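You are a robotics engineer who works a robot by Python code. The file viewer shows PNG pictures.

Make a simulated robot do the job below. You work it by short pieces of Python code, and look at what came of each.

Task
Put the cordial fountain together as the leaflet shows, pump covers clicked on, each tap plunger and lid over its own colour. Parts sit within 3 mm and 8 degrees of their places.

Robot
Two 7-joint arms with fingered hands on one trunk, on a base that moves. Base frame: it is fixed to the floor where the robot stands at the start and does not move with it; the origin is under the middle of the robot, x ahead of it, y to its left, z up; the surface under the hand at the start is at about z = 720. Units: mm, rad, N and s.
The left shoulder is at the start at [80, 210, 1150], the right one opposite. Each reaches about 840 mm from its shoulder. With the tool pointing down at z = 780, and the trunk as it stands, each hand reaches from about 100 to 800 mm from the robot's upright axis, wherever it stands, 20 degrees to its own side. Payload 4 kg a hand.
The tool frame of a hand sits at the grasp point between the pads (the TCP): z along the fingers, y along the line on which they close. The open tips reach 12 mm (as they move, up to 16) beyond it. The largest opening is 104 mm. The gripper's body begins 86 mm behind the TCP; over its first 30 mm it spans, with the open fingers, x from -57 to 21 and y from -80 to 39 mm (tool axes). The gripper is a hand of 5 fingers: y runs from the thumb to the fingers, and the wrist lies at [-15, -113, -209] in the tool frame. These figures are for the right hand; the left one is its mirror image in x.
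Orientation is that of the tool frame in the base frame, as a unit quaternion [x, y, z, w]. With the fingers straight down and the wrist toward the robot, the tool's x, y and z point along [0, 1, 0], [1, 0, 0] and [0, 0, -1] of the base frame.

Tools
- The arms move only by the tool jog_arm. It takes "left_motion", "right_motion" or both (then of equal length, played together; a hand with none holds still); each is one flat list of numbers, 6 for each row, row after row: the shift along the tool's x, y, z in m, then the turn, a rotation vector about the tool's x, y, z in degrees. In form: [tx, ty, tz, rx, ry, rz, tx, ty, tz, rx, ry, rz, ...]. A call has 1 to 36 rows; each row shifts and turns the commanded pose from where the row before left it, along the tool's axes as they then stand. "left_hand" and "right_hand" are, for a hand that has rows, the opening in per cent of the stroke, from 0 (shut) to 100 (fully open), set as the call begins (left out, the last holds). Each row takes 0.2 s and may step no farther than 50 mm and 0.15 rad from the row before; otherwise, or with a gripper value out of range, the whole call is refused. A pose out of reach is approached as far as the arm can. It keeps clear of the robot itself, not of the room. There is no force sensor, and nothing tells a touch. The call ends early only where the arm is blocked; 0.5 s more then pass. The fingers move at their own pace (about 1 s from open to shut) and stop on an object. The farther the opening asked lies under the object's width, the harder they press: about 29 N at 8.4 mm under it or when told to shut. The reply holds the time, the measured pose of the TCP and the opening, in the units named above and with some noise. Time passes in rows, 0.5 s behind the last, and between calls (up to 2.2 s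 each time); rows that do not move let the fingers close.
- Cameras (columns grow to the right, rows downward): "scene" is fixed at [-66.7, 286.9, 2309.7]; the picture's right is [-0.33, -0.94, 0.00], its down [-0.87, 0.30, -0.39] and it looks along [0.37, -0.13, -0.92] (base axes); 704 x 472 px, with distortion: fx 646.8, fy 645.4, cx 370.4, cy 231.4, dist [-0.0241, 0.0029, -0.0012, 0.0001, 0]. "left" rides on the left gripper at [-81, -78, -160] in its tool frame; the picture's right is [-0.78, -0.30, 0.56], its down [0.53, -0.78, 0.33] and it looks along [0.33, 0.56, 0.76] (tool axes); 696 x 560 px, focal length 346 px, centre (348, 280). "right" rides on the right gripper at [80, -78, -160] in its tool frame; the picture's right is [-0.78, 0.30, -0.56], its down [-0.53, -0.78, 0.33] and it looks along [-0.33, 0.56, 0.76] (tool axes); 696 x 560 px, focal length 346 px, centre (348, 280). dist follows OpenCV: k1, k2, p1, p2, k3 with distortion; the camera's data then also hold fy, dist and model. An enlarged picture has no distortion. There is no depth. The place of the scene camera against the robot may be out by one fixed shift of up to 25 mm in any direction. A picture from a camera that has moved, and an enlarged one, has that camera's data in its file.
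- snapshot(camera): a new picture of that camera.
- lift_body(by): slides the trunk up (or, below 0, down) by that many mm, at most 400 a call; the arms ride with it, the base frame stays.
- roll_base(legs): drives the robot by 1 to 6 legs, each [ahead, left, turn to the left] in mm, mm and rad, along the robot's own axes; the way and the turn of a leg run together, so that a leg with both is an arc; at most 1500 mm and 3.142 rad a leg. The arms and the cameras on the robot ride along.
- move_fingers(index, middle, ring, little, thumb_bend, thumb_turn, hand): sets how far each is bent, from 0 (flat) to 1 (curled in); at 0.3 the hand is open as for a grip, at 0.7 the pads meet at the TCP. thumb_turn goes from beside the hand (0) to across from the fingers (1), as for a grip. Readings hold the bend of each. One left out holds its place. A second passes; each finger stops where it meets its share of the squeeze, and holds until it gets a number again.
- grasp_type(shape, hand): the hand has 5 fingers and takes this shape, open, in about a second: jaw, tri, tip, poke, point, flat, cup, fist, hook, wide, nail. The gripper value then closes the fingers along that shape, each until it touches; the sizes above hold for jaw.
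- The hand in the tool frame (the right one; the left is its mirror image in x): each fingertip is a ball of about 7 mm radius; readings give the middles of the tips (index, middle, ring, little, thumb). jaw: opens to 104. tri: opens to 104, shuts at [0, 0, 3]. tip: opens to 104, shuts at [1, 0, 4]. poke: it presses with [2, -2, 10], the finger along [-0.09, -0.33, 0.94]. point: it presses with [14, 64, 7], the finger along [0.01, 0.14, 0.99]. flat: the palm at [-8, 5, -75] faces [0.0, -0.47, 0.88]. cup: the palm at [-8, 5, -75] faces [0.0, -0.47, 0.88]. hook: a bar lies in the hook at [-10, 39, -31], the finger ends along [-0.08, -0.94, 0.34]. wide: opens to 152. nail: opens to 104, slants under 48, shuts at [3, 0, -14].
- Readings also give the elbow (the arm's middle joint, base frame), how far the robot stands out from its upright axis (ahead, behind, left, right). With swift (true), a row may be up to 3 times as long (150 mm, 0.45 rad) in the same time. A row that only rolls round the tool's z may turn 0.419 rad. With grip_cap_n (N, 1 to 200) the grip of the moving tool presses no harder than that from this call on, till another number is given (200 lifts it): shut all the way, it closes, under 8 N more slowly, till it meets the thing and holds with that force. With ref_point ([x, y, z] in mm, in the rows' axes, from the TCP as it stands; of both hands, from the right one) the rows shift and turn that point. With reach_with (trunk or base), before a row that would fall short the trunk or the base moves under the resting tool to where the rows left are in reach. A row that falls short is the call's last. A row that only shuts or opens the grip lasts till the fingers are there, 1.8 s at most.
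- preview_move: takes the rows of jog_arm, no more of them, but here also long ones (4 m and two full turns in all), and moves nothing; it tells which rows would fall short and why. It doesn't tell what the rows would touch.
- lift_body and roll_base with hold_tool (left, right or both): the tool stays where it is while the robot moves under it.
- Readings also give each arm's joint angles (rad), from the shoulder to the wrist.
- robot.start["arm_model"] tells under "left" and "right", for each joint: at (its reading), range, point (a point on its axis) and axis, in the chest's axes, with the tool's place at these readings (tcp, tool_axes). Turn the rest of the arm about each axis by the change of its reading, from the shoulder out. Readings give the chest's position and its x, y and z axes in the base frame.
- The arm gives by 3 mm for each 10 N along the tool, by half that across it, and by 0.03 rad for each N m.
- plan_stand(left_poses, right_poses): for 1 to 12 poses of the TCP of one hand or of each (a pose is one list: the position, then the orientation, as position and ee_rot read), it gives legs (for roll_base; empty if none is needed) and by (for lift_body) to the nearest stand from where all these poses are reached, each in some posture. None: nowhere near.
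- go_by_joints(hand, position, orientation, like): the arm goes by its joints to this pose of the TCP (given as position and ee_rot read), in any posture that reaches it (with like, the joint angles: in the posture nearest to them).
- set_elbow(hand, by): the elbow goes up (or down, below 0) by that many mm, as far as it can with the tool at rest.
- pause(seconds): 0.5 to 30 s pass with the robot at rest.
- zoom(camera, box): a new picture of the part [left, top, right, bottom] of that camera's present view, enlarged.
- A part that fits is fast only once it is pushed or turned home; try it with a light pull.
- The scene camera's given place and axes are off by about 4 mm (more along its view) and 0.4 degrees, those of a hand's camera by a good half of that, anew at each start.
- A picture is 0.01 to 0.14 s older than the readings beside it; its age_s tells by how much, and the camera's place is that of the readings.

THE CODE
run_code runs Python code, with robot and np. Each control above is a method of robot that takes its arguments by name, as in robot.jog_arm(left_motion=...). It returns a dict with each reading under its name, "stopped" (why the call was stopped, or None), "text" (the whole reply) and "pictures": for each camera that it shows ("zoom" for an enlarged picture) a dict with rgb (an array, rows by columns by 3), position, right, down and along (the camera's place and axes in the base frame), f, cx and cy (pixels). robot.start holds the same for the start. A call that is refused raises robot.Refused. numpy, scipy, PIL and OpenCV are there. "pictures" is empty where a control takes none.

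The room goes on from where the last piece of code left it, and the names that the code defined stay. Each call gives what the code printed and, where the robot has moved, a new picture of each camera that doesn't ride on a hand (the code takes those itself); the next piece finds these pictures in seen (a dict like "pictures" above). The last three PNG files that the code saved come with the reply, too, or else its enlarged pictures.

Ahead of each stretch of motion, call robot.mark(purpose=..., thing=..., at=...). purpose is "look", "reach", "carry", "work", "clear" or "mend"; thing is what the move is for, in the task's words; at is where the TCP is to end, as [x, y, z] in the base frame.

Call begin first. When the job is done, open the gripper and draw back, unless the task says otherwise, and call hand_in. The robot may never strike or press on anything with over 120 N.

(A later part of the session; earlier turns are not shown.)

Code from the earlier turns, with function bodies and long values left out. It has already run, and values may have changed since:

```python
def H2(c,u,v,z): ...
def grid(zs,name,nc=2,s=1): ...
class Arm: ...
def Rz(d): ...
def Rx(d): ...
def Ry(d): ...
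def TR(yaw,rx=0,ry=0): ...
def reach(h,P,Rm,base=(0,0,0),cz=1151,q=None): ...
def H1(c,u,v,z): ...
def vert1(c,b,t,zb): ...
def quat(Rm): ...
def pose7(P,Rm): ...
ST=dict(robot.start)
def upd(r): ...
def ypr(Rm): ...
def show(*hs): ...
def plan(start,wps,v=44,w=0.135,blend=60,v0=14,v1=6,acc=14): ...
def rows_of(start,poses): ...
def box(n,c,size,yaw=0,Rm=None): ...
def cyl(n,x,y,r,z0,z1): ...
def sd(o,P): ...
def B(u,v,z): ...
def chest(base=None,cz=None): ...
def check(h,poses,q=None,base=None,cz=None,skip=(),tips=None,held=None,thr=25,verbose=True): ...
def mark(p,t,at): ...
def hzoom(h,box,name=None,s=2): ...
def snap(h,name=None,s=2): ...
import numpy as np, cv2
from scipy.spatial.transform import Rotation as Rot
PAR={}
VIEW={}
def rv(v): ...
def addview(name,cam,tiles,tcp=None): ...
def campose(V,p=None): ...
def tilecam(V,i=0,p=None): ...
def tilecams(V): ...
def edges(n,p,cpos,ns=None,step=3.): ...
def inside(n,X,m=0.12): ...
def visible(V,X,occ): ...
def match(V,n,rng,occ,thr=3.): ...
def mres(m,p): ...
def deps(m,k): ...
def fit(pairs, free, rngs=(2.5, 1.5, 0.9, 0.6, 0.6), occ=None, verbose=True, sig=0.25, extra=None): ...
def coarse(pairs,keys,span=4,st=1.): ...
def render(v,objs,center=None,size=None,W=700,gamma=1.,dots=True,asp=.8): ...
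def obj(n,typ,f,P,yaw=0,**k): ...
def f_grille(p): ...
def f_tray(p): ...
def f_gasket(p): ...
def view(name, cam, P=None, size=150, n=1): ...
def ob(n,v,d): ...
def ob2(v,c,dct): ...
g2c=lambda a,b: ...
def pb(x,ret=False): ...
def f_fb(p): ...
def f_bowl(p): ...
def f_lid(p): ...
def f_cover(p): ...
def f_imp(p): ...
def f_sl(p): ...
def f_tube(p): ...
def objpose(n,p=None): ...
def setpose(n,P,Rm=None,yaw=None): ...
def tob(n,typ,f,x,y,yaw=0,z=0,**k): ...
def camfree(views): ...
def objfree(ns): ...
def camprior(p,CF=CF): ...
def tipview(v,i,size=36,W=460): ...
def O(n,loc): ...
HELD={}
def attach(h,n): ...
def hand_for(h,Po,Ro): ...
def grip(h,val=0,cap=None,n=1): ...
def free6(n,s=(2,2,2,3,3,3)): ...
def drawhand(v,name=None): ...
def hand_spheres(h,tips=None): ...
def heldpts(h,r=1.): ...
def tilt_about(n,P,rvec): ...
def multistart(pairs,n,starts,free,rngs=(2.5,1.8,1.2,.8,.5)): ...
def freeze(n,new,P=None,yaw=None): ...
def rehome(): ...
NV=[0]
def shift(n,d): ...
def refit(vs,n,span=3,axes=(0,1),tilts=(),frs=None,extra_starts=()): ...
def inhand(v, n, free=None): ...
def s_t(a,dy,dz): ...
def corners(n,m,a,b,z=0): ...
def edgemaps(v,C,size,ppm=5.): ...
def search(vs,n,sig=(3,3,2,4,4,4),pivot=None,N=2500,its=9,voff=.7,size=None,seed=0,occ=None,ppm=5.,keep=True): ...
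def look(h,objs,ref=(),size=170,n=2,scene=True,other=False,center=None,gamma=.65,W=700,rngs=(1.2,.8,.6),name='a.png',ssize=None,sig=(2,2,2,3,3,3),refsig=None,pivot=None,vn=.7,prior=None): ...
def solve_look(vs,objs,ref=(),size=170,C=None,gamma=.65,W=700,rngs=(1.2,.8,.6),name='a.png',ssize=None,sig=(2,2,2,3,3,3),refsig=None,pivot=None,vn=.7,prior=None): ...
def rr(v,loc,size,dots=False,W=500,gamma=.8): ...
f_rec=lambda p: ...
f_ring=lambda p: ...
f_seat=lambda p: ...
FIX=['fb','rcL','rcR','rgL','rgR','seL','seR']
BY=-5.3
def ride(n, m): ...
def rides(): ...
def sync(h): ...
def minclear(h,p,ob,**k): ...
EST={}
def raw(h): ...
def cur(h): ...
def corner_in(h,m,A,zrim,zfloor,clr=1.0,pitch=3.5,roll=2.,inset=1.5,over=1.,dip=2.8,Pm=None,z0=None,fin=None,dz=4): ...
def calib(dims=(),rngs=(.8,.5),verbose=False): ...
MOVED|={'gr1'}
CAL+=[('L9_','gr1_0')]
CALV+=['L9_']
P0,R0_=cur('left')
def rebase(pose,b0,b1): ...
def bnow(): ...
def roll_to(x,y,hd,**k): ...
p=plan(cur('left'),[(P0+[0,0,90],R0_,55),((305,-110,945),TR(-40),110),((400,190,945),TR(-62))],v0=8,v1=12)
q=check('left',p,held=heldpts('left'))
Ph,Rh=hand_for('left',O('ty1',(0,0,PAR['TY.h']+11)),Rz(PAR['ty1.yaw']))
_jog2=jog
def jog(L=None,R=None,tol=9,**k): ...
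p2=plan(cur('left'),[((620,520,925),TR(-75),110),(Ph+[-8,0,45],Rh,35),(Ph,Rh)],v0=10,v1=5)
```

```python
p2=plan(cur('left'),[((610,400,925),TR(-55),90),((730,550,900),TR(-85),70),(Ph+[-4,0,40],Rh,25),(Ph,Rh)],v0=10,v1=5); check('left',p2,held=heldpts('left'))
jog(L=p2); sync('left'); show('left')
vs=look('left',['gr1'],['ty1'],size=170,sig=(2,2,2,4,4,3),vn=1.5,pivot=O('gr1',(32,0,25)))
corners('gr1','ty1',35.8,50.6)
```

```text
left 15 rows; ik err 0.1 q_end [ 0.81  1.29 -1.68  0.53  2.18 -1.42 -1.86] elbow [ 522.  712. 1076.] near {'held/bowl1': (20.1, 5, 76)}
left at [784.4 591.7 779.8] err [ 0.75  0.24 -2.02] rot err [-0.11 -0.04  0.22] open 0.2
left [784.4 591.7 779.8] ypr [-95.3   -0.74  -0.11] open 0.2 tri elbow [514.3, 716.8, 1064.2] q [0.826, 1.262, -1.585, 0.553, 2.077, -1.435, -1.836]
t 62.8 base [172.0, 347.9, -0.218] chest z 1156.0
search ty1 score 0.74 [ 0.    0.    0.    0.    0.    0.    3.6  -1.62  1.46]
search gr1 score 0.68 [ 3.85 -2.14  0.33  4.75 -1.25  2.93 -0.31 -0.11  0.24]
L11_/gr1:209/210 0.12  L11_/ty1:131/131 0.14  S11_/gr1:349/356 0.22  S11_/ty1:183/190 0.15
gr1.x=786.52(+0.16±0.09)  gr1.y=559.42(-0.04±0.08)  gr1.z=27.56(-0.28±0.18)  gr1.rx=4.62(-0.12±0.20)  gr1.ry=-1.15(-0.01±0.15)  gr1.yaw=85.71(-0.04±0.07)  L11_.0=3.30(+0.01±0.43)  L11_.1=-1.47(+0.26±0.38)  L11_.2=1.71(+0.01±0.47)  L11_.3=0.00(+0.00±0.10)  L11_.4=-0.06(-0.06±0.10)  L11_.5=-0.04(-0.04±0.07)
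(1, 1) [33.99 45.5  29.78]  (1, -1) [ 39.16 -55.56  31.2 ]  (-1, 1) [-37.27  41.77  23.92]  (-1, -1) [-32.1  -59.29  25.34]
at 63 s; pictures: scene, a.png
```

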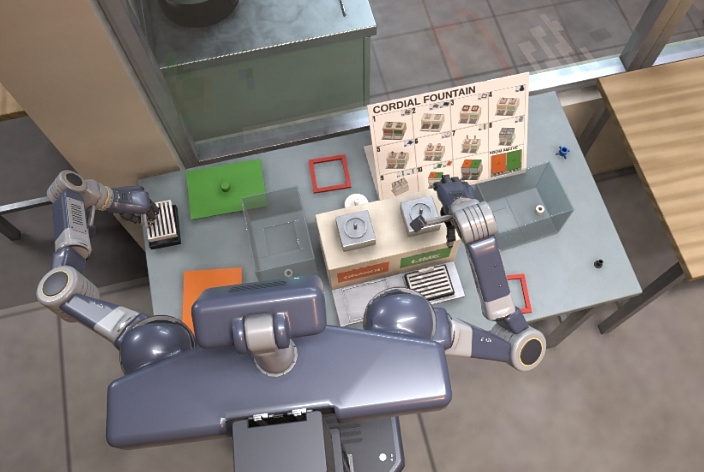

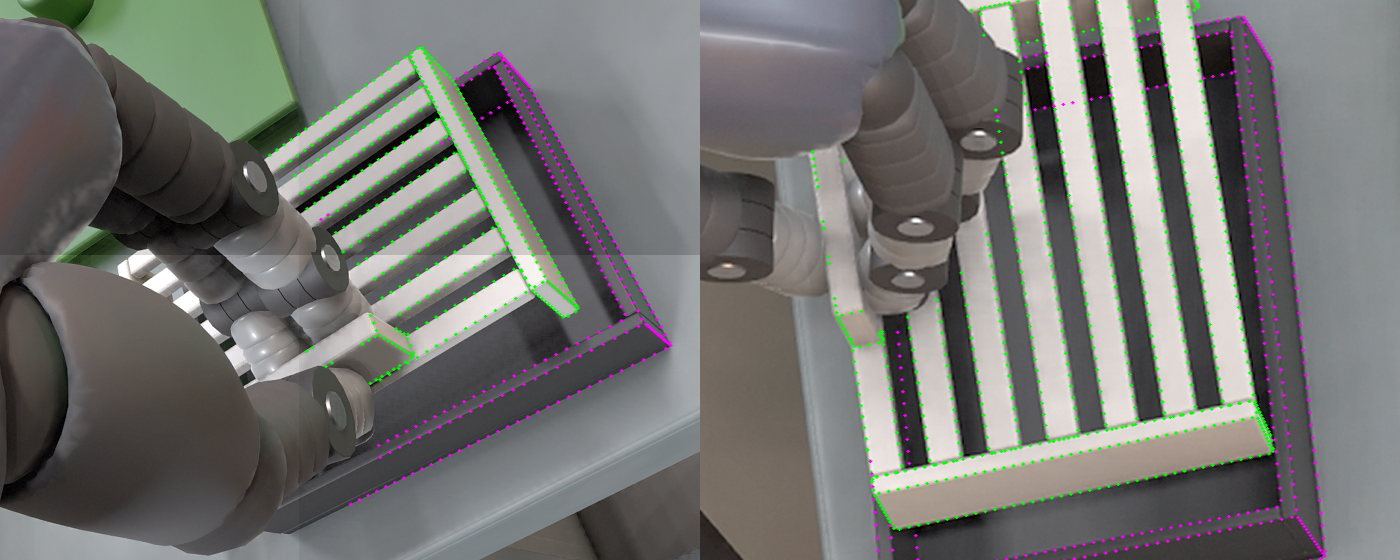

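```python
attach('left','gr1')
def lead(h,ps,n=2):
    P,Rm=cur(h); a=ps[0]; d=Rot.from_matrix(Rm.T@a[1]).as_rotvec()
    return [(P+(a[0]-P)*t,Rm@Rot.from_rotvec(d*t).as_matrix()) for t in np.linspace(0,1,n+2)[1:-1]]+ps
ps=lead('left',corner_in('left','ty1',(-35.8,50.6,0),21.1,3.3,z0=24,inset=2))
jog(L=ps); sync('left'); MOVED|={'ty1'}
vs=look('left',['gr1'],['ty1'],refsig=(2,2,0,0,0,2),pivot=O('gr1',(32,0,25)),sig=(2,2,3,5,3,3),vn=2.2); corners('gr1','ty1',35.8,50.6)
```

```text
left at [777.8 592.9 753.4] err [-0.41 -0.06  0.54] rot err [-0.03 -0.2  -0.23] open 0.2
search ty1 score 0.83 [-1.85 -0.6   0.    0.    0.   -0.28  2.35  0.93  0.1 ]
search gr1 score 0.76 [-0.13 -0.21  0.7  -0.1   0.01 -0.21 -0.24  0.18  0.63]
L12_/gr1:184/186 0.13  L12_/ty1:128/128 0.11  S12_/gr1:283/340 0.19  S12_/ty1:198/200 0.17
ty1.x=777.71(+0.00±0.06)  ty1.y=558.81(+0.06±0.06)  ty1.yaw=82.54(+0.07±0.08)  gr1.x=777.42(+0.22±0.09)  gr1.y=557.87(+0.12±0.08)  gr1.z=4.31(-0.28±0.14)  gr1.rx=0.11(+0.22±0.19)  gr1.ry=-0.25(-0.19±0.15)  gr1.yaw=82.44(-0.02±0.07)  L12_.0=2.07(-0.03±0.41)  L12_.1=1.05(-0.06±0.32)  L12_.2=0.12(-0.61±0.52)  L12_.3=-0.01(-0.01±0.11)  L12_.4=-0.05(-0.05±0.11)  L12_.5=-0.00(-0.00±0.09)
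(1, 1) [34.91 50.7   4.19]  (1, -1) [ 34.74 -50.5    4.61]  (-1, 1) [-36.69  50.82   4.02]  (-1, -1) [-36.86 -50.38   4.44]
at 66 s; pictures: scene, a.png
```

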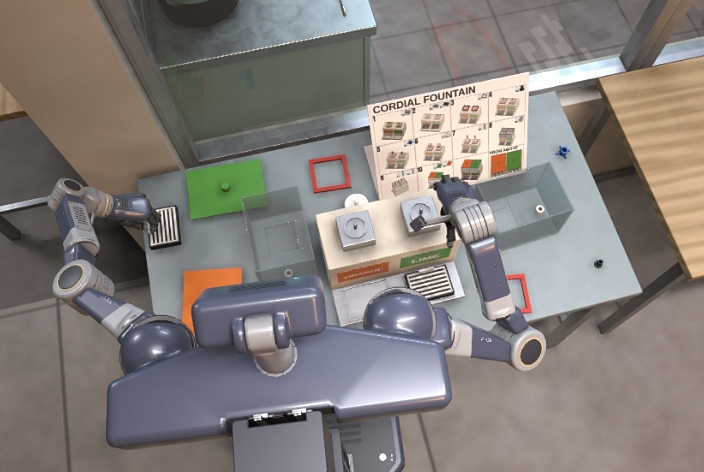

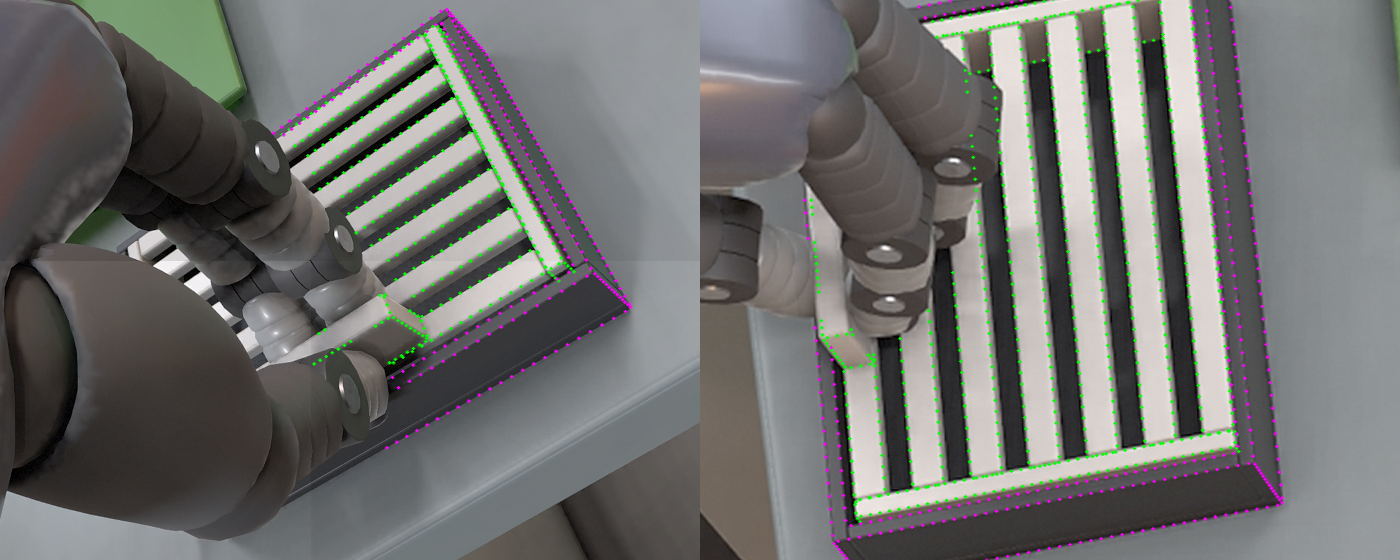

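```python
mark('clear','drip grille',cur('left')[0]+[0,-20,60])
grip('left',22); del HELD['left']
P,Rm=cur('left'); bias=np.array([2.5,0,.6])
Rt=TR(PAR['ty1.yaw']-90); Pg=O('ty1',(-22,0,14.5))-bias
p=plan(cur('left'),[(P+[0,0,38],Rm,25),(Pg+[0,0,52],Rt)],v0=10,v1=10); check('left',p)
mark('reach','drip tray',Pg)
jog(L=p); upd(robot.grasp_type(shape='wide',hand='left')); show('left')
setpose('gr1',O('ty1',(-.9,0,3.8)),objpose('ty1')[1]); ride('gr1','ty1')
view('L13_','left',objpose('ty1')[0],190,2); search(['L13_']*2,'gr1',sig=(0,)*6,voff=2,N=800,its=7)
fit([('L13_','ty1'),('L13_','gr1')],{f'L13_.{i}':s for i,s in enumerate([2]*3+[.12]*3)},rngs=(1.5,1,.6))
grid([render('L13_',['ty1','gr1'],W=700,gamma=.7)],'a.png',nc=1)
```

```text
left open 24.1 tips [[-8.6, 17.8, 3.7], [8.9, 19.2, 4.3], [24.9, -7.0, -58.5], [37.1, -8.1, -62.6], [0.0, -19.5, 3.4]] at [777.8 593.1 753.7]
left 16 rows; ik err 0.1 q_end [ 1.09  1.35 -1.94  1.55  0.8  -0.74  0.94] elbow [ 469.  773. 1096.] near {}
left at [773.4 537.4 785.1] err [1.05 0.4  0.44] rot err [ 0.07 -0.25  0.24] open 24.2
left [773.5 537.8 785.6] ypr [-7.38 -0.08  0.03] open 148.1 wide elbow [478.4, 771.5, 1115.9] q [1.07, 1.403, -2.004, 1.548, 0.792, -0.686, 1.023]
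t 72.0 base [172.0, 347.9, -0.218] chest z 1160.2
search gr1 score 0.70 [ 0.    0.    0.    0.    0.    0.   -0.54 -0.49  1.12 -0.6  -0.5   1.1 ]
L13_/ty1:165/172 0.20  L13_/gr1:328/340 0.10
L13_.0=-0.39(+0.74±0.38)  L13_.1=-0.61(+0.39±0.37)  L13_.2=1.03(-1.19±0.35)  L13_.3=0.01(+0.01±0.10)  L13_.4=0.02(+0.02±0.10)  L13_.5=0.04(+0.04±0.06)
at 72 s; pictures: scene, a.png
```

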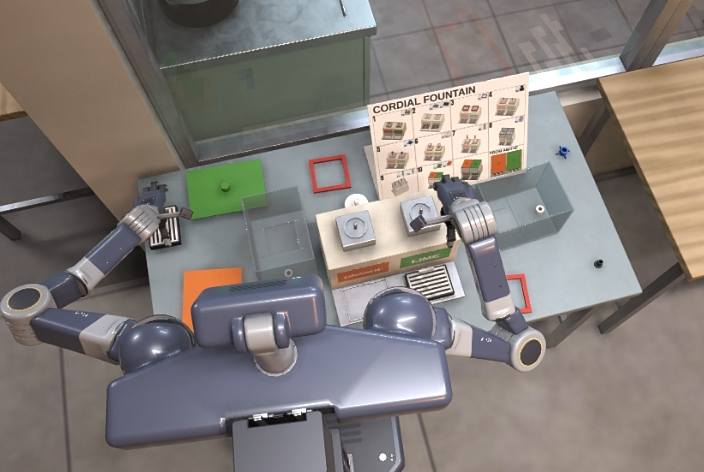

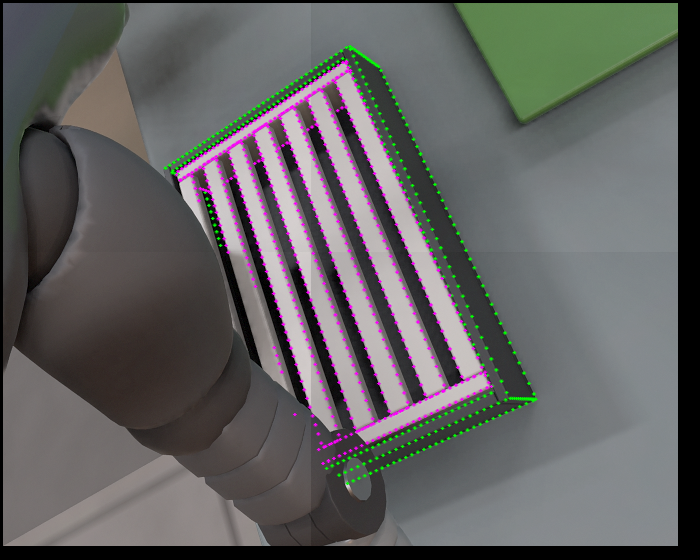

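```python
freeze('ty1','ty1_b'); freeze('gr1','gr1_h',(786.5,559.4,PAR['tz']+27.5),85.7); PAR['gr1_h.rx']=4.6; freeze('gr1','gr1_b')
VIEW['L11_']['occ']=['ty1_0','gr1_h']
for v in('L12_','S12_','L13_'): VIEW[v]['occ']=['ty1_b','gr1_b']
CAL+=[('L11_','ty1_0'),('L12_','ty1_b'),('S12_','ty1_b'),('L13_','ty1_b')]; CALV+=['L11_','L12_','L13_']
Pg=O('ty1',(-22,0,14.5))-[-.4,-.6,1.]
jog(L=plan(cur('left'),[(Pg,Rt)],v=22,v0=8,v1=4),lh=82)
grip('left',60,cap=20); attach('left','ty1')
P0,R0_=cur('left')
p=plan(cur('left'),[(P0+[0,0,60],R0_,40),((575,600,905),TR(-58))],v0=8,v1=10); q=check('left',p,held=heldpts('left'))
Ph,Rh=hand_for('left',O('rcL',(-1,0,12)),Rz(BY))
b=(85,-50,0); st=rebase(p[-1],bnow(),b); print(st[0])
p2=plan(st,[((352,150,880),TR(-88),60),(Ph+[-14,0,45],Rh,30),(Ph,Rh)],v0=10,v1=5); check('left',p2,q=q,base=b,held=heldpts('left'))
print(rebase(cur('right'),bnow(),b)[0])
mark('carry','drip tray',Ph-[0,0,12])
jog(L=p); roll_to(*b); sync('left'); show()
```

```text
left at [775.  537.8 732.8] err [-0.25  0.2   0.54] rot err [ 0.02 -0.09  0.09] open 124.0
left open 107.5 tips [[-6.7, 63.8, 1.3], [11.2, 60.7, 1.7], [28.2, 59.0, 0.5], [42.9, 53.0, -17.2], [-1.1, -63.4, -0.1]] at [773.8 536.8 734. ]
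left 11 rows; ik err 0.1 q_end [ 1.81  1.71 -1.82  2.    2.11 -0.81 -0.9 ] elbow [ 267.  829. 1198.] near {'hand/table': (14.3, 0, 30), 'held/table': (7.2, 0, 104)}
[421.5 284.6 905. ]
left 12 rows; ik err 0.1 q_end [ 1.25  1.33 -2.17  1.91  1.79 -0.77 -1.24] elbow [ 240.  443. 1090.] near {'held/bowl1': (24.9, 0, 112), 'hand/base': (14.8, 11, 10), 'held/base': (4.6, 3, 112), 'hand/plate': (18.0, 11, 30), 'held/plate': (10.9, 11, 104), 'held/table': (22.8, 11, 104)}
[ 455.14 -410.07 1000.2 ]
left at [575.3 599.8 903.8] err [ 0.3 -0.2 -1.2] rot err [-0.17  0.19  0.05] open 99.4
base (87.5, -48.2, np.float64(0.40107045659157625))
left [424.6 287.5 901.5] ypr [-45.23  -0.06  -0.15] open 99.3 wide elbow [73.0, 446.5, 1187.2] q [1.819, 1.681, -1.803, 2.002, 2.079, -0.833, -0.878]
right [ 459.2 -407.  1001.8] ypr [0.65 0.16 0.  ] open 124.9 wide elbow [155.3, -516.5, 993.0] q [1.571, 1.065, -0.918, 2.155, 1.206, -1.74, 0.241]
t 80.4 base [88.8, -50.4, 0.007] chest z 1151.3
at 80 s; pictures: scene
```

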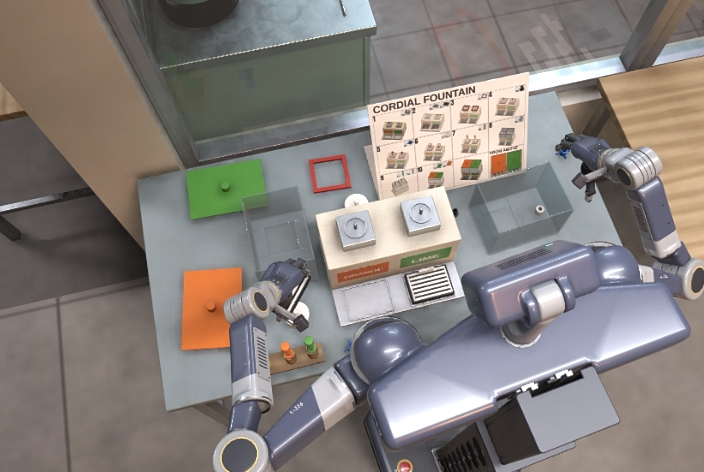

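```python
M=calib(rngs=(1.,.6,.5)); rehome()
PAR['rcL.z']=PAR['rcR.z']=(PAR['rcL.z']+PAR['rcR.z'])/2
Ph,Rh=hand_for('left',O('rcL',(-1,0,12)),Rz(BY))
p2=plan(cur('left'),[((372,200,905),TR(-72),50),((350,125,850),TR(-92),40),(Ph+[-12,0,35],Rh,25),(Ph,Rh)],v0=10,v1=5); check('left',p2,held=heldpts('left'))
print(minclear('left',p2,'base'),minclear('left',p2,'plG'))
jog(L=p2,dry=True)
```

```text
scene [13.44 -8.77  0.04 -0.47 -0.19 -0.2 ]; left [-0.68  0.43 -4.41  0.04 -0.04  0.12]; right [ 0.73  1.99  3.81  0.04  0.08 -0.15]; L0 [-0.44 -0.81 -1.15 -0.05  0.08 -0.01]; L1 [ 0.47  0.64  0.28 -0.09  0.01 -0.03]; R0 [-0.88  0.12 -0.14 -0.01  0.05 -0.01]; R1 [ 0.37 -0.4  -0.64  0.01  0.03 -0.03]; Ra [-0.14  0.8   0.11  0.11 -0.01  0.03]; Rc [-0.04  1.22  0.37  0.2  -0.01  0.04]; R6_ [ 0.17 -0.67 -0.13 -0.12 -0.02 -0.01]; R7_ [ 0.37 -0.18  0.22 -0.03 -0.07  0.03]; R1_ [ 0.03  0.19  0.11  0.04 -0.04 -0.01]; L9_ [-0.16 -0.17  0.58 -0.03 -0.09 -0.07]; L11_ [ 0.77 -0.97  0.53 -0.19 -0.18 -0.01]; L12_ [ 0.09  0.5  -0.2   0.08 -0.03  0.04]; L13_ [-0.43 -0.34  0.   -0.04  0.08  0.04]; tz 719.0420664545591
left 12 rows; ik err 0.1 q_end [ 1.26  1.31 -2.16  1.92  1.76 -0.79 -1.22] elbow [ 238.  445. 1083.] near {'held/bowl1': (21.7, 0, 112), 'held/base': (11.4, 11, 4), 'hand/base': (15.4, 11, 10), 'hand/plate': (17.6, 11, 51), 'held/plate': (10.9, 11, 105), 'held/table': (22.8, 11, 105)}
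[40, 31, 27, 12, 14, 23, 34, 36, 26, 18, 13, 11] [45, 38, 30, 29, 34, 43, 64, 88, 98, 81, 71, 68]
every row is in reach
left fingertips at the last pose, as now bent (base frame): [[371.0, 52.0, 759.0], [388.0, 53.0, 757.0], [405.0, 52.0, 759.0], [421.0, 57.0, 777.0], [389.0, 175.0, 759.0]]
at 80 s; pictures: scene
```

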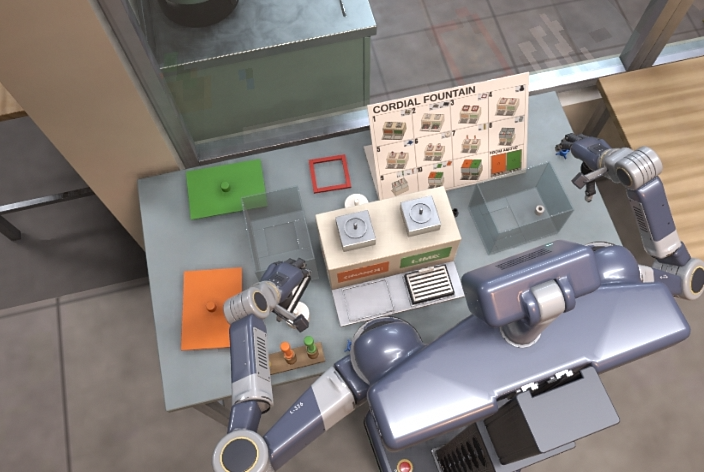

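```python
p2=plan(cur('left'),[((358,210,908),TR(-74),50),((345,125,850),TR(-92),40),(Ph+[-14,0,35],Rh,25),(Ph,Rh)],v0=10,v1=5)
print(minclear('left',p2,'base'),minclear('left',p2,'plG'))
jog(L=p2); sync('left'); show('left')
vs=look('left',['ty1'],['rcL'],size=185,sig=(2,2,2,2,2,2),vn=1.5); rides()
corners('ty1','rcL',39.75,54.75)
```

```text
[41, 35, 33, 23, 26, 34, 42, 40, 28, 19, 13, 11] [45, 37, 27, 24, 25, 32, 60, 86, 97, 81, 71, 68]
left at [382.7 113.5 760.6] err [-0.37 -1.94  3.2 ] rot err [-0.19  0.21 -0.  ] open 99.3
left [382.7 113.5 760.6] ypr [-95.27  -0.1   -0.09] open 99.3 wide elbow [240.6, 442.2, 1080.9] q [1.26, 1.302, -2.154, 1.922, 1.745, -0.798, -1.211]
t 83.4 base [88.8, -50.6, 0.007] chest z 1152.8
search rcL score 0.81 [0.   0.   0.   0.   0.   0.   3.06 2.26 0.08]
search ty1 score 0.74 [ 3.23  1.41 -1.51  0.06  0.8   0.37 -0.17 -0.45  0.18]
L13_/ty1:99/104 0.15  L13_/rcL:177/183 0.13  S13_/ty1:43/52 0.15  S13_/rcL:122/128 0.10
ty1.x=408.20(+0.14±0.19)  ty1.y=112.21(+0.40±0.15)  ty1.z=24.56(-0.22±0.48)  ty1.rx=-0.29(-0.28±0.25)  ty1.ry=0.67(-0.20±0.29)  ty1.yaw=-5.03(-0.10±0.11)  L13_.0=2.73(+0.27±0.37)  L13_.1=1.89(+0.42±0.38)  L13_.2=0.10(-0.17±0.48)  L13_.3=0.01(+0.05±0.10)  L13_.4=0.07(-0.01±0.11)  L13_.5=-0.03(-0.07±0.06)
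(1, 1) [41.57 54.99 12.66]  (1, -1) [ 41.9  -54.51  13.33]  (-1, 1) [-37.93  54.76  13.55]  (-1, -1) [-37.6  -54.74  14.22]
at 83 s; pictures: scene, a.png
```

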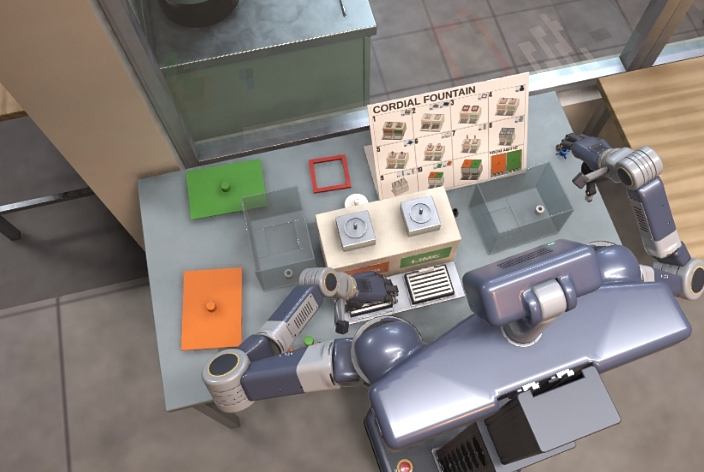

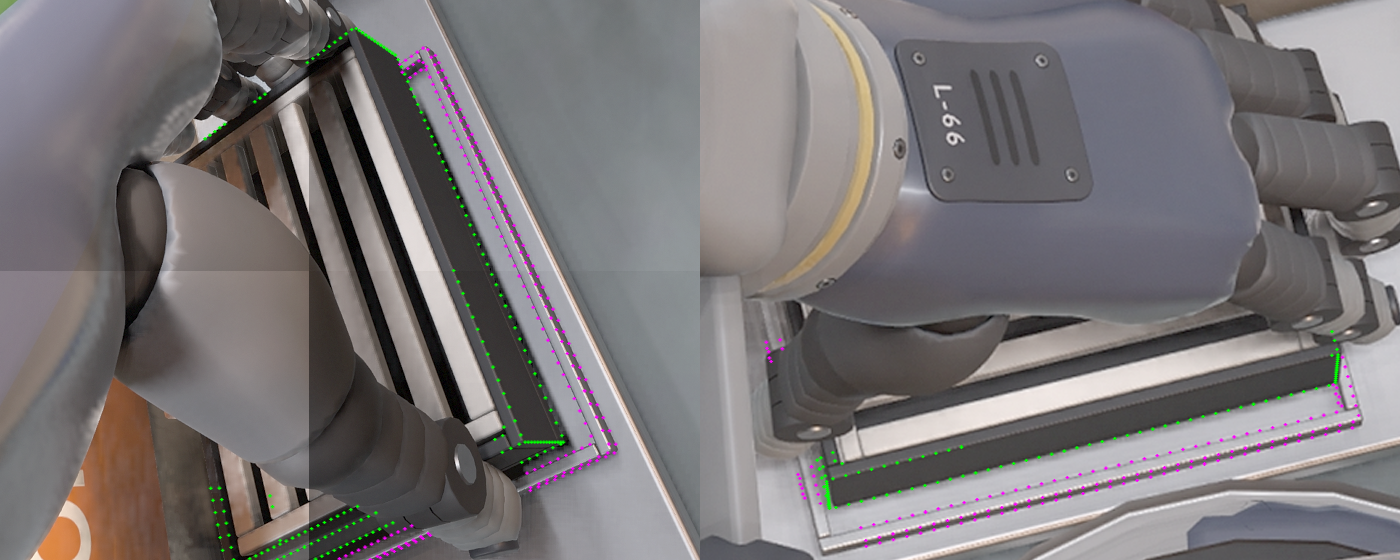

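```python
CAL=[c for c in CAL if c[0]!='L13_']; freeze('ty1','ty1_h')
for v in vs: VIEW[v]['occ']=FIX+['ty1_h']
CAL+=[('L13_','rcL'),('S13_','rcL')]
attach('left','ty1')
ps=lead('left',corner_in('left','rcL',(-39.75,54.75,0),4.5,-.5,clr=1.2,pitch=2.2,roll=1.6,inset=1.0,over=0.,dip=2.2,z0=7,fin=.2),1)
jog(L=ps); sync('left')
vs=look('left',['ty1'],['rcL'],size=185,sig=(2,2,2,2,2,2),vn=2); rides()
corners('ty1','rcL',39.75,54.75)
```

```text
left at [380.3 113.8 747.8] err [-0.04  0.04  1.44] rot err [-0.29  0.67  0.17] open 99.1
search rcL score 0.79 [0.   0.   0.   0.   0.   0.   1.55 2.7  1.06]
search ty1 score 0.73 [ 0.86 -0.28 -3.07 -0.37 -1.44 -0.08 -0.93  0.02  0.52]
L14_/ty1:123/129 0.21  L14_/rcL:174/176 0.17  S14_/ty1:93/98 0.14  S14_/rcL:125/131 0.19
ty1.x=406.26(-0.63±0.18)  ty1.y=112.72(+0.46±0.14)  ty1.z=10.92(+1.90±0.48)  ty1.rx=-0.42(-0.01±0.25)  ty1.ry=-1.06(+0.46±0.23)  ty1.yaw=-5.28(-0.06±0.10)  L14_.0=1.27(+0.65±0.38)  L14_.1=2.87(+0.15±0.38)  L14_.2=1.58(+0.01±0.54)  L14_.3=0.01(+0.01±0.11)  L14_.4=-0.04(-0.04±0.11)  L14_.5=-0.07(-0.07±0.06)
(1, 1) [39.82 55.15  0.26]  (1, -1) [ 39.66 -54.35   0.87]  (-1, 1) [-39.66  55.26  -1.26]  (-1, -1) [-39.82 -54.24  -0.65]
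at 86 s; pictures: scene, a.png
```

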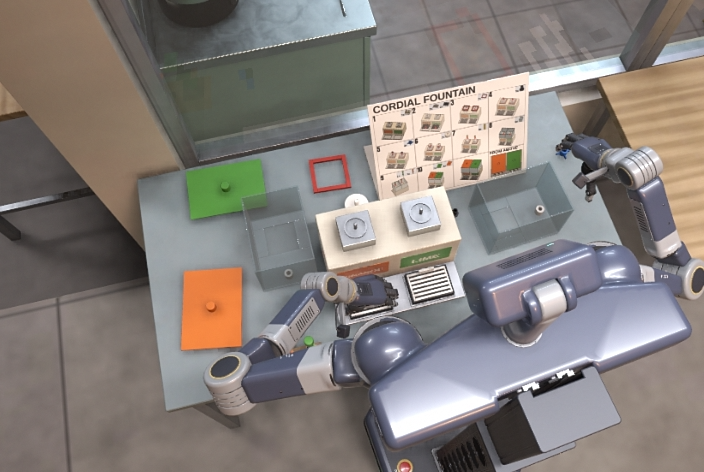

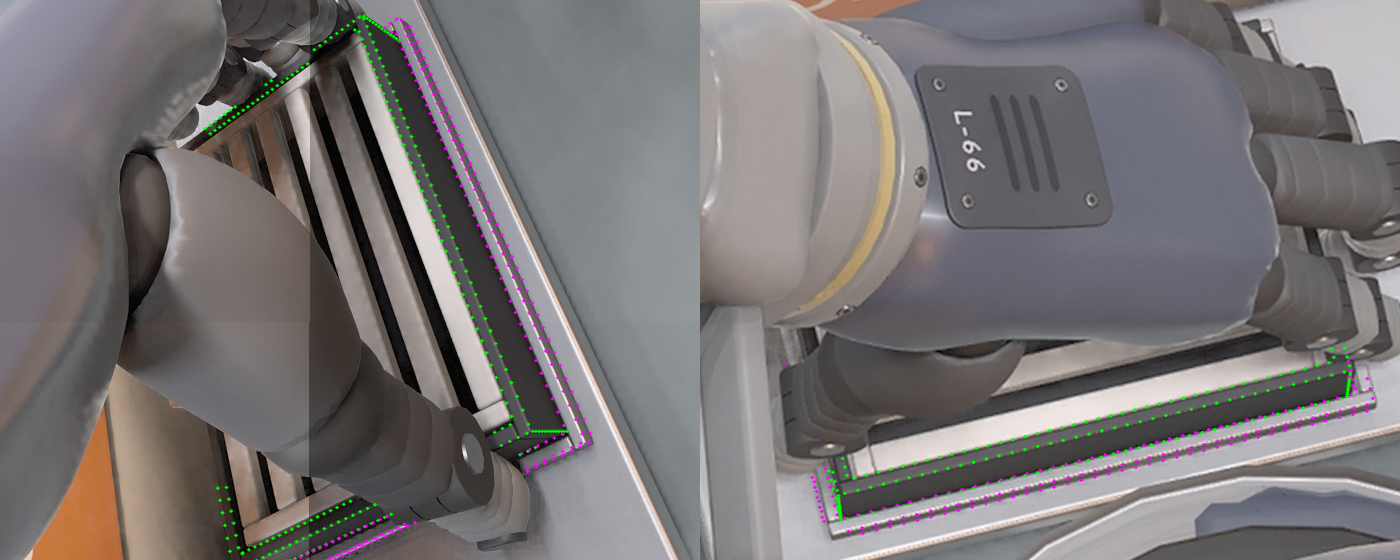

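```python
mark('clear','drip tray',cur('left')[0]+[-10,0,60])
grip('left',80); del HELD['left']
box('trayL',O('rcL',(0,0,18)),(80,110,36),BY); box('trayR',O('rcR',(0,0,18)),(80,110,36),BY)
P,Rm=cur('left')
R1g=TR(PAR['gs1.yaw']); P1g=O('gs1',(0,-5,0)); R2g=TR(PAR['gs2.yaw']+90); P2g=O('gs2',(-5,0,0))
pl=plan(cur('left'),[(P+[-14,0,55],Rm,35),((385,170,935),TR(-70),70),((640,200,950),TR(-20),100),(P1g+[0,0,120],R1g,50),(P1g+[0,0,45],R1g)],v0=10,v1=8); check('left',pl,thr=30)
pr=plan(cur('right'),[((345,-270,930),TR(60),70),(P2g+[0,0,45],R2g)],v=30,w=.09,v0=10,v1=8); check('right',pr,thr=30)
check('left',plan(pl[-1],[(P1g+[0,0,9],R1g)]),q=check('left',pl,verbose=False),thr=40)
jog(L=pl,R=pr,dry=True)
```

```text
left open 122.5 tips [[-6.2, 68.2, -3.3], [10.5, 68.3, -0.5], [28.2, 67.8, -4.9], [42.6, 65.0, -24.9], [0.0, -69.2, -2.6]] at [380.7 114.4 746.2]
left 21 rows; ik err 0.1 q_end [ 0.22  1.45 -2.21  0.74  1.61 -0.46  0.57] elbow [ 453.  244. 1127.] near {'hand/table': (30.0, 0, 30), 'hand/base': (21.1, 0, 10), 'hand/plate': (18.1, 0, 30), 'hand/trayL': (0.5, 0, 50), 'hand/trayR': (28.4, 0, 36), 'hand/seatL': (19.9, 7, 30), 'hand/pinL': (17.4, 8, 23), 'hand/cover2': (30.0, 20, 51)}
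right 19 rows; ik err 49.2 q_end [ 1.81  1.3  -2.43  2.23  1.34 -0.67 -0.97] elbow [  88. -542. 1086.] near {}
left 3 rows; ik err 0.0 q_end [ 0.19  1.35 -2.2   0.63  1.62 -0.42  0.51] elbow [ 452.  233. 1099.] near {'hand/table': (2.7, 2, 30), 'hand/cover2': (30.0, 2, 51), 'hand/leaflet': (33.6, 2, 3)}
right hand would fall short: row 13, 14, 15, 16, 17, 18, 19 (row 13: joint 1, 6 at its end (1 is at the shoulder); short by 11.0 mm and 0.035 rad; another posture of the arm reaches the last pose; with reach_with the robot looks for a place from which the rows are in reach)
left fingertips at the last pose, as now bent (base frame): [[854.0, 67.0, 767.0], [857.0, 83.0, 765.0], [860.0, 100.0, 769.0], [859.0, 115.0, 789.0], [720.0, 95.0, 767.0]]
right fingertips at the last pose, as now bent (base frame): [[309.0, -164.0, 767.0], [325.0, -167.0, 766.0], [342.0, -171.0, 770.0], [356.0, -178.0, 790.0], [282.0, -301.0, 768.0]]
at 87 s; pictures: scene
```

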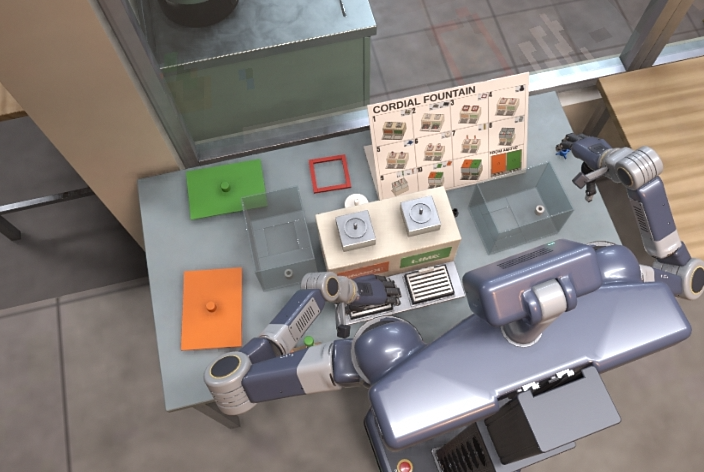

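```python
for dz in(100,140):
    st=(cur('right')[0]+[0,0,dz],cur('right')[1])
    for yaw,wp in((76.2,((345,-290,930),TR(50),70)),(-13.8,((345,-270,930),TR(-10),70))):
        pr=plan(st,[wp,(P2g+[0,0,9],TR(yaw))],v=30,w=.09); print(dz,yaw,end=' '); check('right',pr,cz=1152+dz,thr=15)
pl=plan(cur('left'),[(P+[-14,0,60],Rm,35),((380,180,945),TR(-70),70),((640,205,960),TR(-20),100),(P1g+[0,0,120],R1g,50),(P1g+[0,0,40],R1g)],v0=10,v1=8); check('left',pl,thr=30)
mark('reach','gasket',P1g+[0,0,9])
jog(L=pl,lh=79); show('left'); print(ST['left_fingertips'])
MOVED|={'gs1'}
def aim(h,n,size=180,nn=2,others=(),gamma=.7,voff=2.,name='a.png',center=None):
    # where the hand truly stands against a part at rest: returns the offset of the readings
    NV[0]+=1; v=f'{h[0].upper()}{NV[0]}_'; C=objpose(n)[0] if center is None else center; view(v,h,C,size,nn)
    old=objpose(n); search([v],n,sig=(voff,voff,voff*.5,0,0,0),N=1200,its=8); d=objpose(n)[0]-old[0]; setpose(n,*old)
    for i in range(3): PAR[f'{v}.{i}']=-float(d[i])
    fit([(v,o) for o in(n,)+tuple(others)],{f'{v}.{i}':s for i,s in enumerate([1.,1.,1.,.1,.1,.1])},rngs=(1,.7,.5))
    grid([render(v,[n]+list(others),W=700,gamma=gamma,center=C,size=size)],name,nc=1)
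    return np.array([PAR[f'{v}.{i}'] for i in range(3)]),v
off,v=aim('left','gs1',200); print(off)
```

```text
100 76.2 right 19 rows; ik err 86.3 q_end [ 1.01 -0.48 -0.2   1.79  0.44 -1.68 -2.17] elbow [  82. -132.  993.] near {'hand/table': (3.9, 18, 30)}
100 -13.8 right 18 rows; ik err 28.3 q_end [ 0.95 -1.02 -0.14  1.9   0.64 -0.43 -1.19] elbow [  10.  -48. 1111.] near {'hand/table': (3.9, 17, 30)}
140 76.2 right 19 rows; ik err 55.9 q_end [ 0.84 -0.44 -0.1   1.64  0.51 -1.54 -2.17] elbow [  71. -155. 1027.] near {'hand/table': (3.9, 18, 30)}
140 -13.8 right 19 rows; ik err 0.1 q_end [ 1.06 -0.95 -0.12  1.74  0.84 -0.45 -1.48] elbow [  42.  -40. 1132.] near {'hand/table': (3.9, 18, 30)}
left 21 rows; ik err 0.1 q_end [ 0.21  1.45 -2.26  0.73  1.66 -0.44  0.56] elbow [ 455.  239. 1128.] near {'hand/base': (21.0, 0, 10), 'hand/plate': (18.4, 0, 30), 'hand/trayL': (0.6, 0, 50), 'hand/trayR': (28.5, 0, 36), 'hand/seatL': (29.9, 7, 30), 'hand/pinL': (28.7, 8, 23), 'hand/cover2': (30.0, 20, 51)}
left at [786.   82.6 761.5] err [-2.43 -2.83  2.46] rot err [ 0.16 -0.01 -0.38] open 120.8
left [786.   82.6 761.5] ypr [-9.32  0.    0.06] open 120.8 wide elbow [440.6, 261.0, 1085.6] q [0.284, 1.335, -1.901, 0.757, 1.286, -0.583, 0.565]
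t 92.1 base [88.8, -50.6, 0.007] chest z 1151.7
[[-6.0, 66.8, -2.0], [11.2, 66.9, -0.5], [28.2, 67.8, -4.9], [42.6, 65.0, -24.9], [0.0, -66.9, -2.7]]
search gs1 score 0.97 [ 1.37 -0.87 -0.15  0.    0.    0.  ]
L15_/gs1:175/176 0.05
L15_.0=-1.36(+0.02±0.31)  L15_.1=0.91(+0.05±0.34)  L15_.2=0.11(-0.04±0.35)  L15_.3=0.00(+0.00±0.09)  L15_.4=0.00(+0.00±0.09)  L15_.5=-0.02(-0.02±0.07)
[-1.36  0.91  0.11]
at 92 s; pictures: scene, a.png
```

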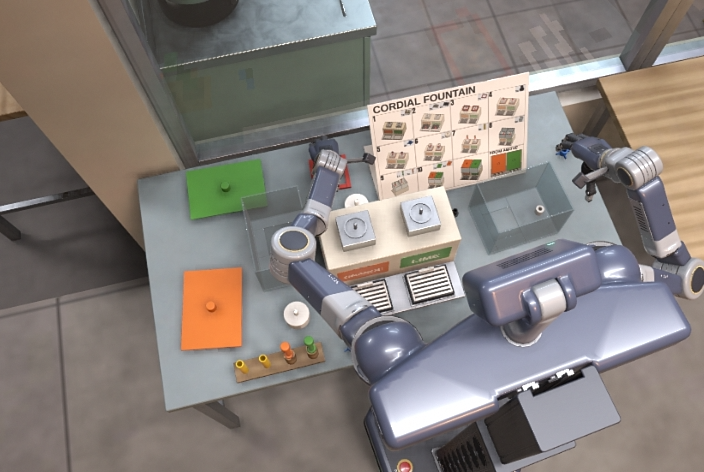

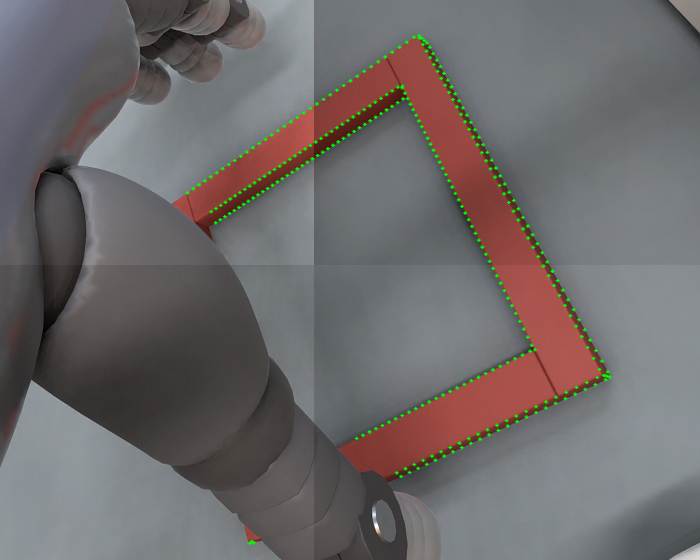

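```python
CAL+=[(v,'gs1_0')]; CALV+=[v]; VIEW[v]['occ']=['gs1_0']
Pg=O('gs1',(0,-5,8.7))-off
jog(L=plan(cur('left'),[(Pg+[0,0,14],R1g,8),(Pg,R1g)],v=14,v0=8,v1=3))
grip('left',58,cap=20)
off2,v=aim('left','gs1',200,voff=2.5); print(off2)
```

```text
left at [792.8  84.7 726.5] err [ 3.02  0.18 -1.13] rot err [ 0.06 -0.   -0.13] open 120.9
left open 108.3 tips [[-6.8, 57.6, 3.5], [10.5, 60.2, 2.5], [28.1, 57.0, -0.3], [42.9, 53.1, -16.9], [-0.7, -57.2, 2.3]] at [793.   85.2 730.2]
search gs1 score 0.57 [ 6.54 -0.17 -0.89  0.    0.    0.  ]
L16_/gs1:166/180 0.25
L16_.0=-6.52(+0.01±0.28)  L16_.1=0.35(+0.18±0.31)  L16_.2=0.75(-0.14±0.34)  L16_.3=0.05(+0.05±0.09)  L16_.4=0.03(+0.03±0.09)  L16_.5=-0.18(-0.18±0.08)
[-6.52  0.35  0.75]
at 94 s; pictures: scene, a.png
```

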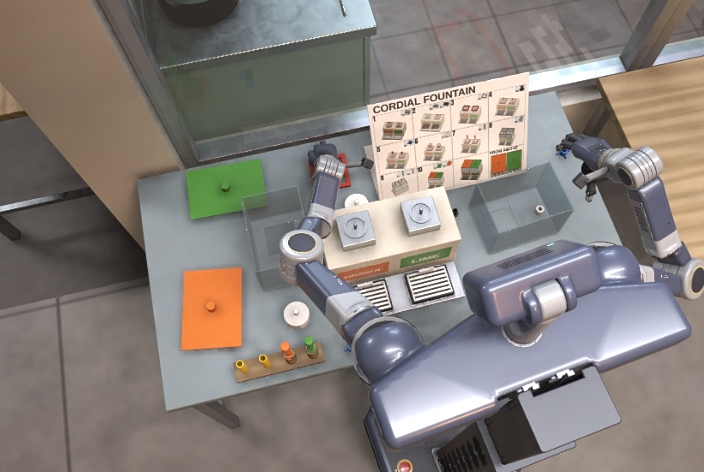

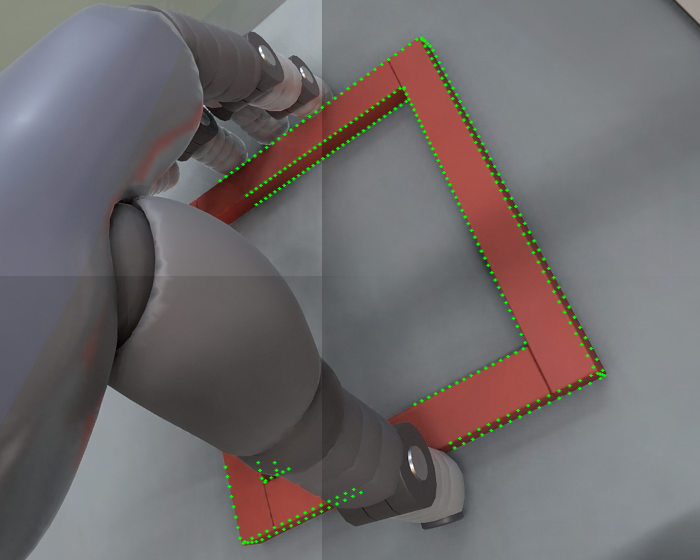

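```python
shift('gs1',-off2); attach('left','gs1')
mark('carry','gasket',O('seL',(0,0,10)))
P,Rm=cur('left'); jog(L=[(P+[0,0,z],Rm) for z in(4,11,22)])
upd(robot.lift_body(by=130)); sync('left'); show()
vs=look('left',['gs1'],size=200,sig=(2,2,2,3,3,3),scene=False)
attach('left','gs1'); print(HELD['left'][1])
```

```text
left at [789.9  86.1 747.4] err [-3.1  0.9 -4.8] rot err [0. 0. 0.] open 97.4
left [790.5  86.1 876.7] ypr [-9.13  0.03  0.03] open 98.3 wide elbow [443.4, 256.3, 1208.2] q [0.26, 1.306, -1.901, 0.689, 1.318, -0.559, 0.522]
right [ 458.4 -408.4 1129.6] ypr [0.65 0.16 0.  ] open 124.9 wide elbow [156.2, -514.4, 1120.3] q [1.573, 1.063, -0.92, 2.155, 1.204, -1.738, 0.241]
t 97.3 base [88.8, -50.6, 0.007] chest z 1281.7
search gs1 score 0.90 [-0.97 -1.16 -1.97 -4.65  1.22  0.83]
L17_/gs1:163/166 0.10
gs1.x=792.21(-0.06±0.15)  gs1.y=89.74(-0.02±0.12)  gs1.z=143.88(+0.10±0.33)  gs1.rx=-4.61(+0.02±0.25)  gs1.ry=1.30(+0.08±0.24)  gs1.yaw=-8.37(-0.03±0.10)
[ 3.86  1.12 13.78]
at 97 s; pictures: scene, a.png
```

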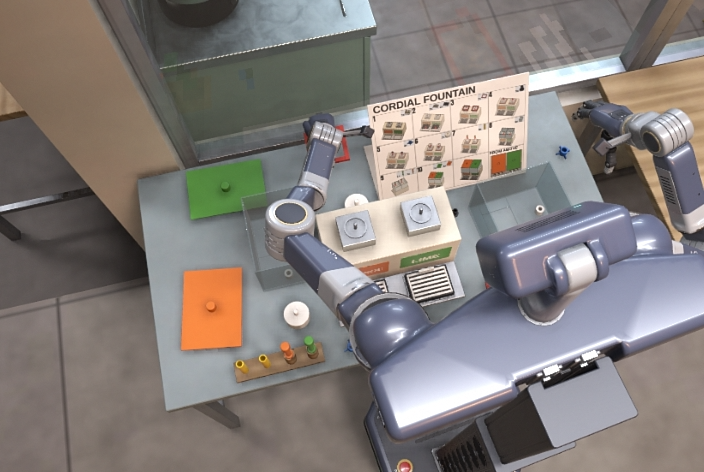

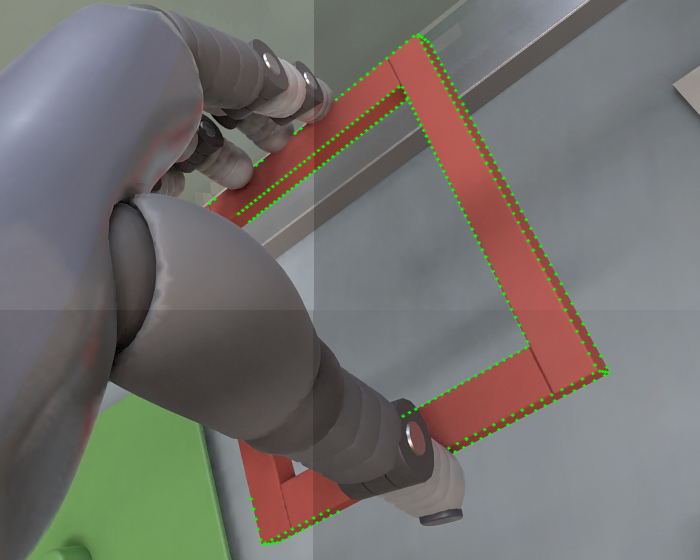

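```python
PAR['seL.z']=159.3; PAR['seR.z']=159.3
Ph,Rh=hand_for('left',O('seL',(0,0,34+7)),Rz(BY)); print(Ph,ypr(Rh))
P,Rm=cur('left')
p=plan(cur('left'),[((740,92,985),Rm,60),(Ph+[0,0,45],Rh,35),(Ph,Rh)],v=32,acc=9,v0=6,v1=4); check('left',p,held=heldpts('left'),thr=30)
jog(L=p); sync('left'); show('left')
vs=look('left',['gs1'],['seL'],size=200,sig=(2,2,2,3,3,3),vn=2.2)
corners('gs1','seL',40.8,40.8)
```

```text
[528.45  95.47 932.74] [-6.08 -0.52  4.78]
left 15 rows; ik err 0.1 q_end [ 0.73  1.51 -2.13  2.01  0.5  -1.08  1.59] elbow [ 378.  374. 1272.] near {'held/pinL': (28.0, 9, 67), 'hand/seatL': (15.1, 14, 23), 'held/seatL': (6.1, 14, 118)}
left at [527.9  96.3 932.7] err [-0.55  0.83 -0.04] rot err [-0.19  0.3  -0.18] open 98.4
left [527.9  96.3 932.7] ypr [-6.14 -0.42  4.7 ] open 98.4 wide elbow [374.2, 379.4, 1265.5] q [0.74, 1.501, -2.119, 2.011, 0.511, -1.086, 1.571]
t 101.5 base [88.8, -50.6, 0.007] chest z 1278.5
search seL score 0.52 [ 0.    0.    0.    0.    0.    0.   -1.08 -1.33  1.46]
search gs1 score 0.59 [-1.46  0.37  0.47  0.36  0.14 -0.37  0.17  2.42 -0.09]
L18_/gs1:165/165 0.08  L18_/seL:61/65 0.21  S18_/gs1:39/101 0.19  S18_/seL:17/43 0.29
gs1.x=527.73(-0.46±0.24)  gs1.y=101.62(+0.13±0.10)  gs1.z=201.52(+0.81±0.42)  gs1.rx=0.28(-0.02±0.26)  gs1.ry=0.30(+0.05±0.25)  gs1.yaw=-5.72(+0.02±0.13)  L18_.0=-1.41(-0.50±0.41)  L18_.1=1.25(+0.15±0.44)  L18_.2=2.12(+0.75±0.55)  L18_.3=-0.03(-0.03±0.11)  L18_.4=-0.04(-0.04±0.12)  L18_.5=0.05(+0.05±0.10)
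(1, 1) [38.63 41.47 42.17]  (1, -1) [ 37.78 -40.13  41.82]  (-1, 1) [-42.97  42.3   42.63]  (-1, -1) [-43.81 -39.29  42.28]
at 102 s; pictures: scene, a.png
```

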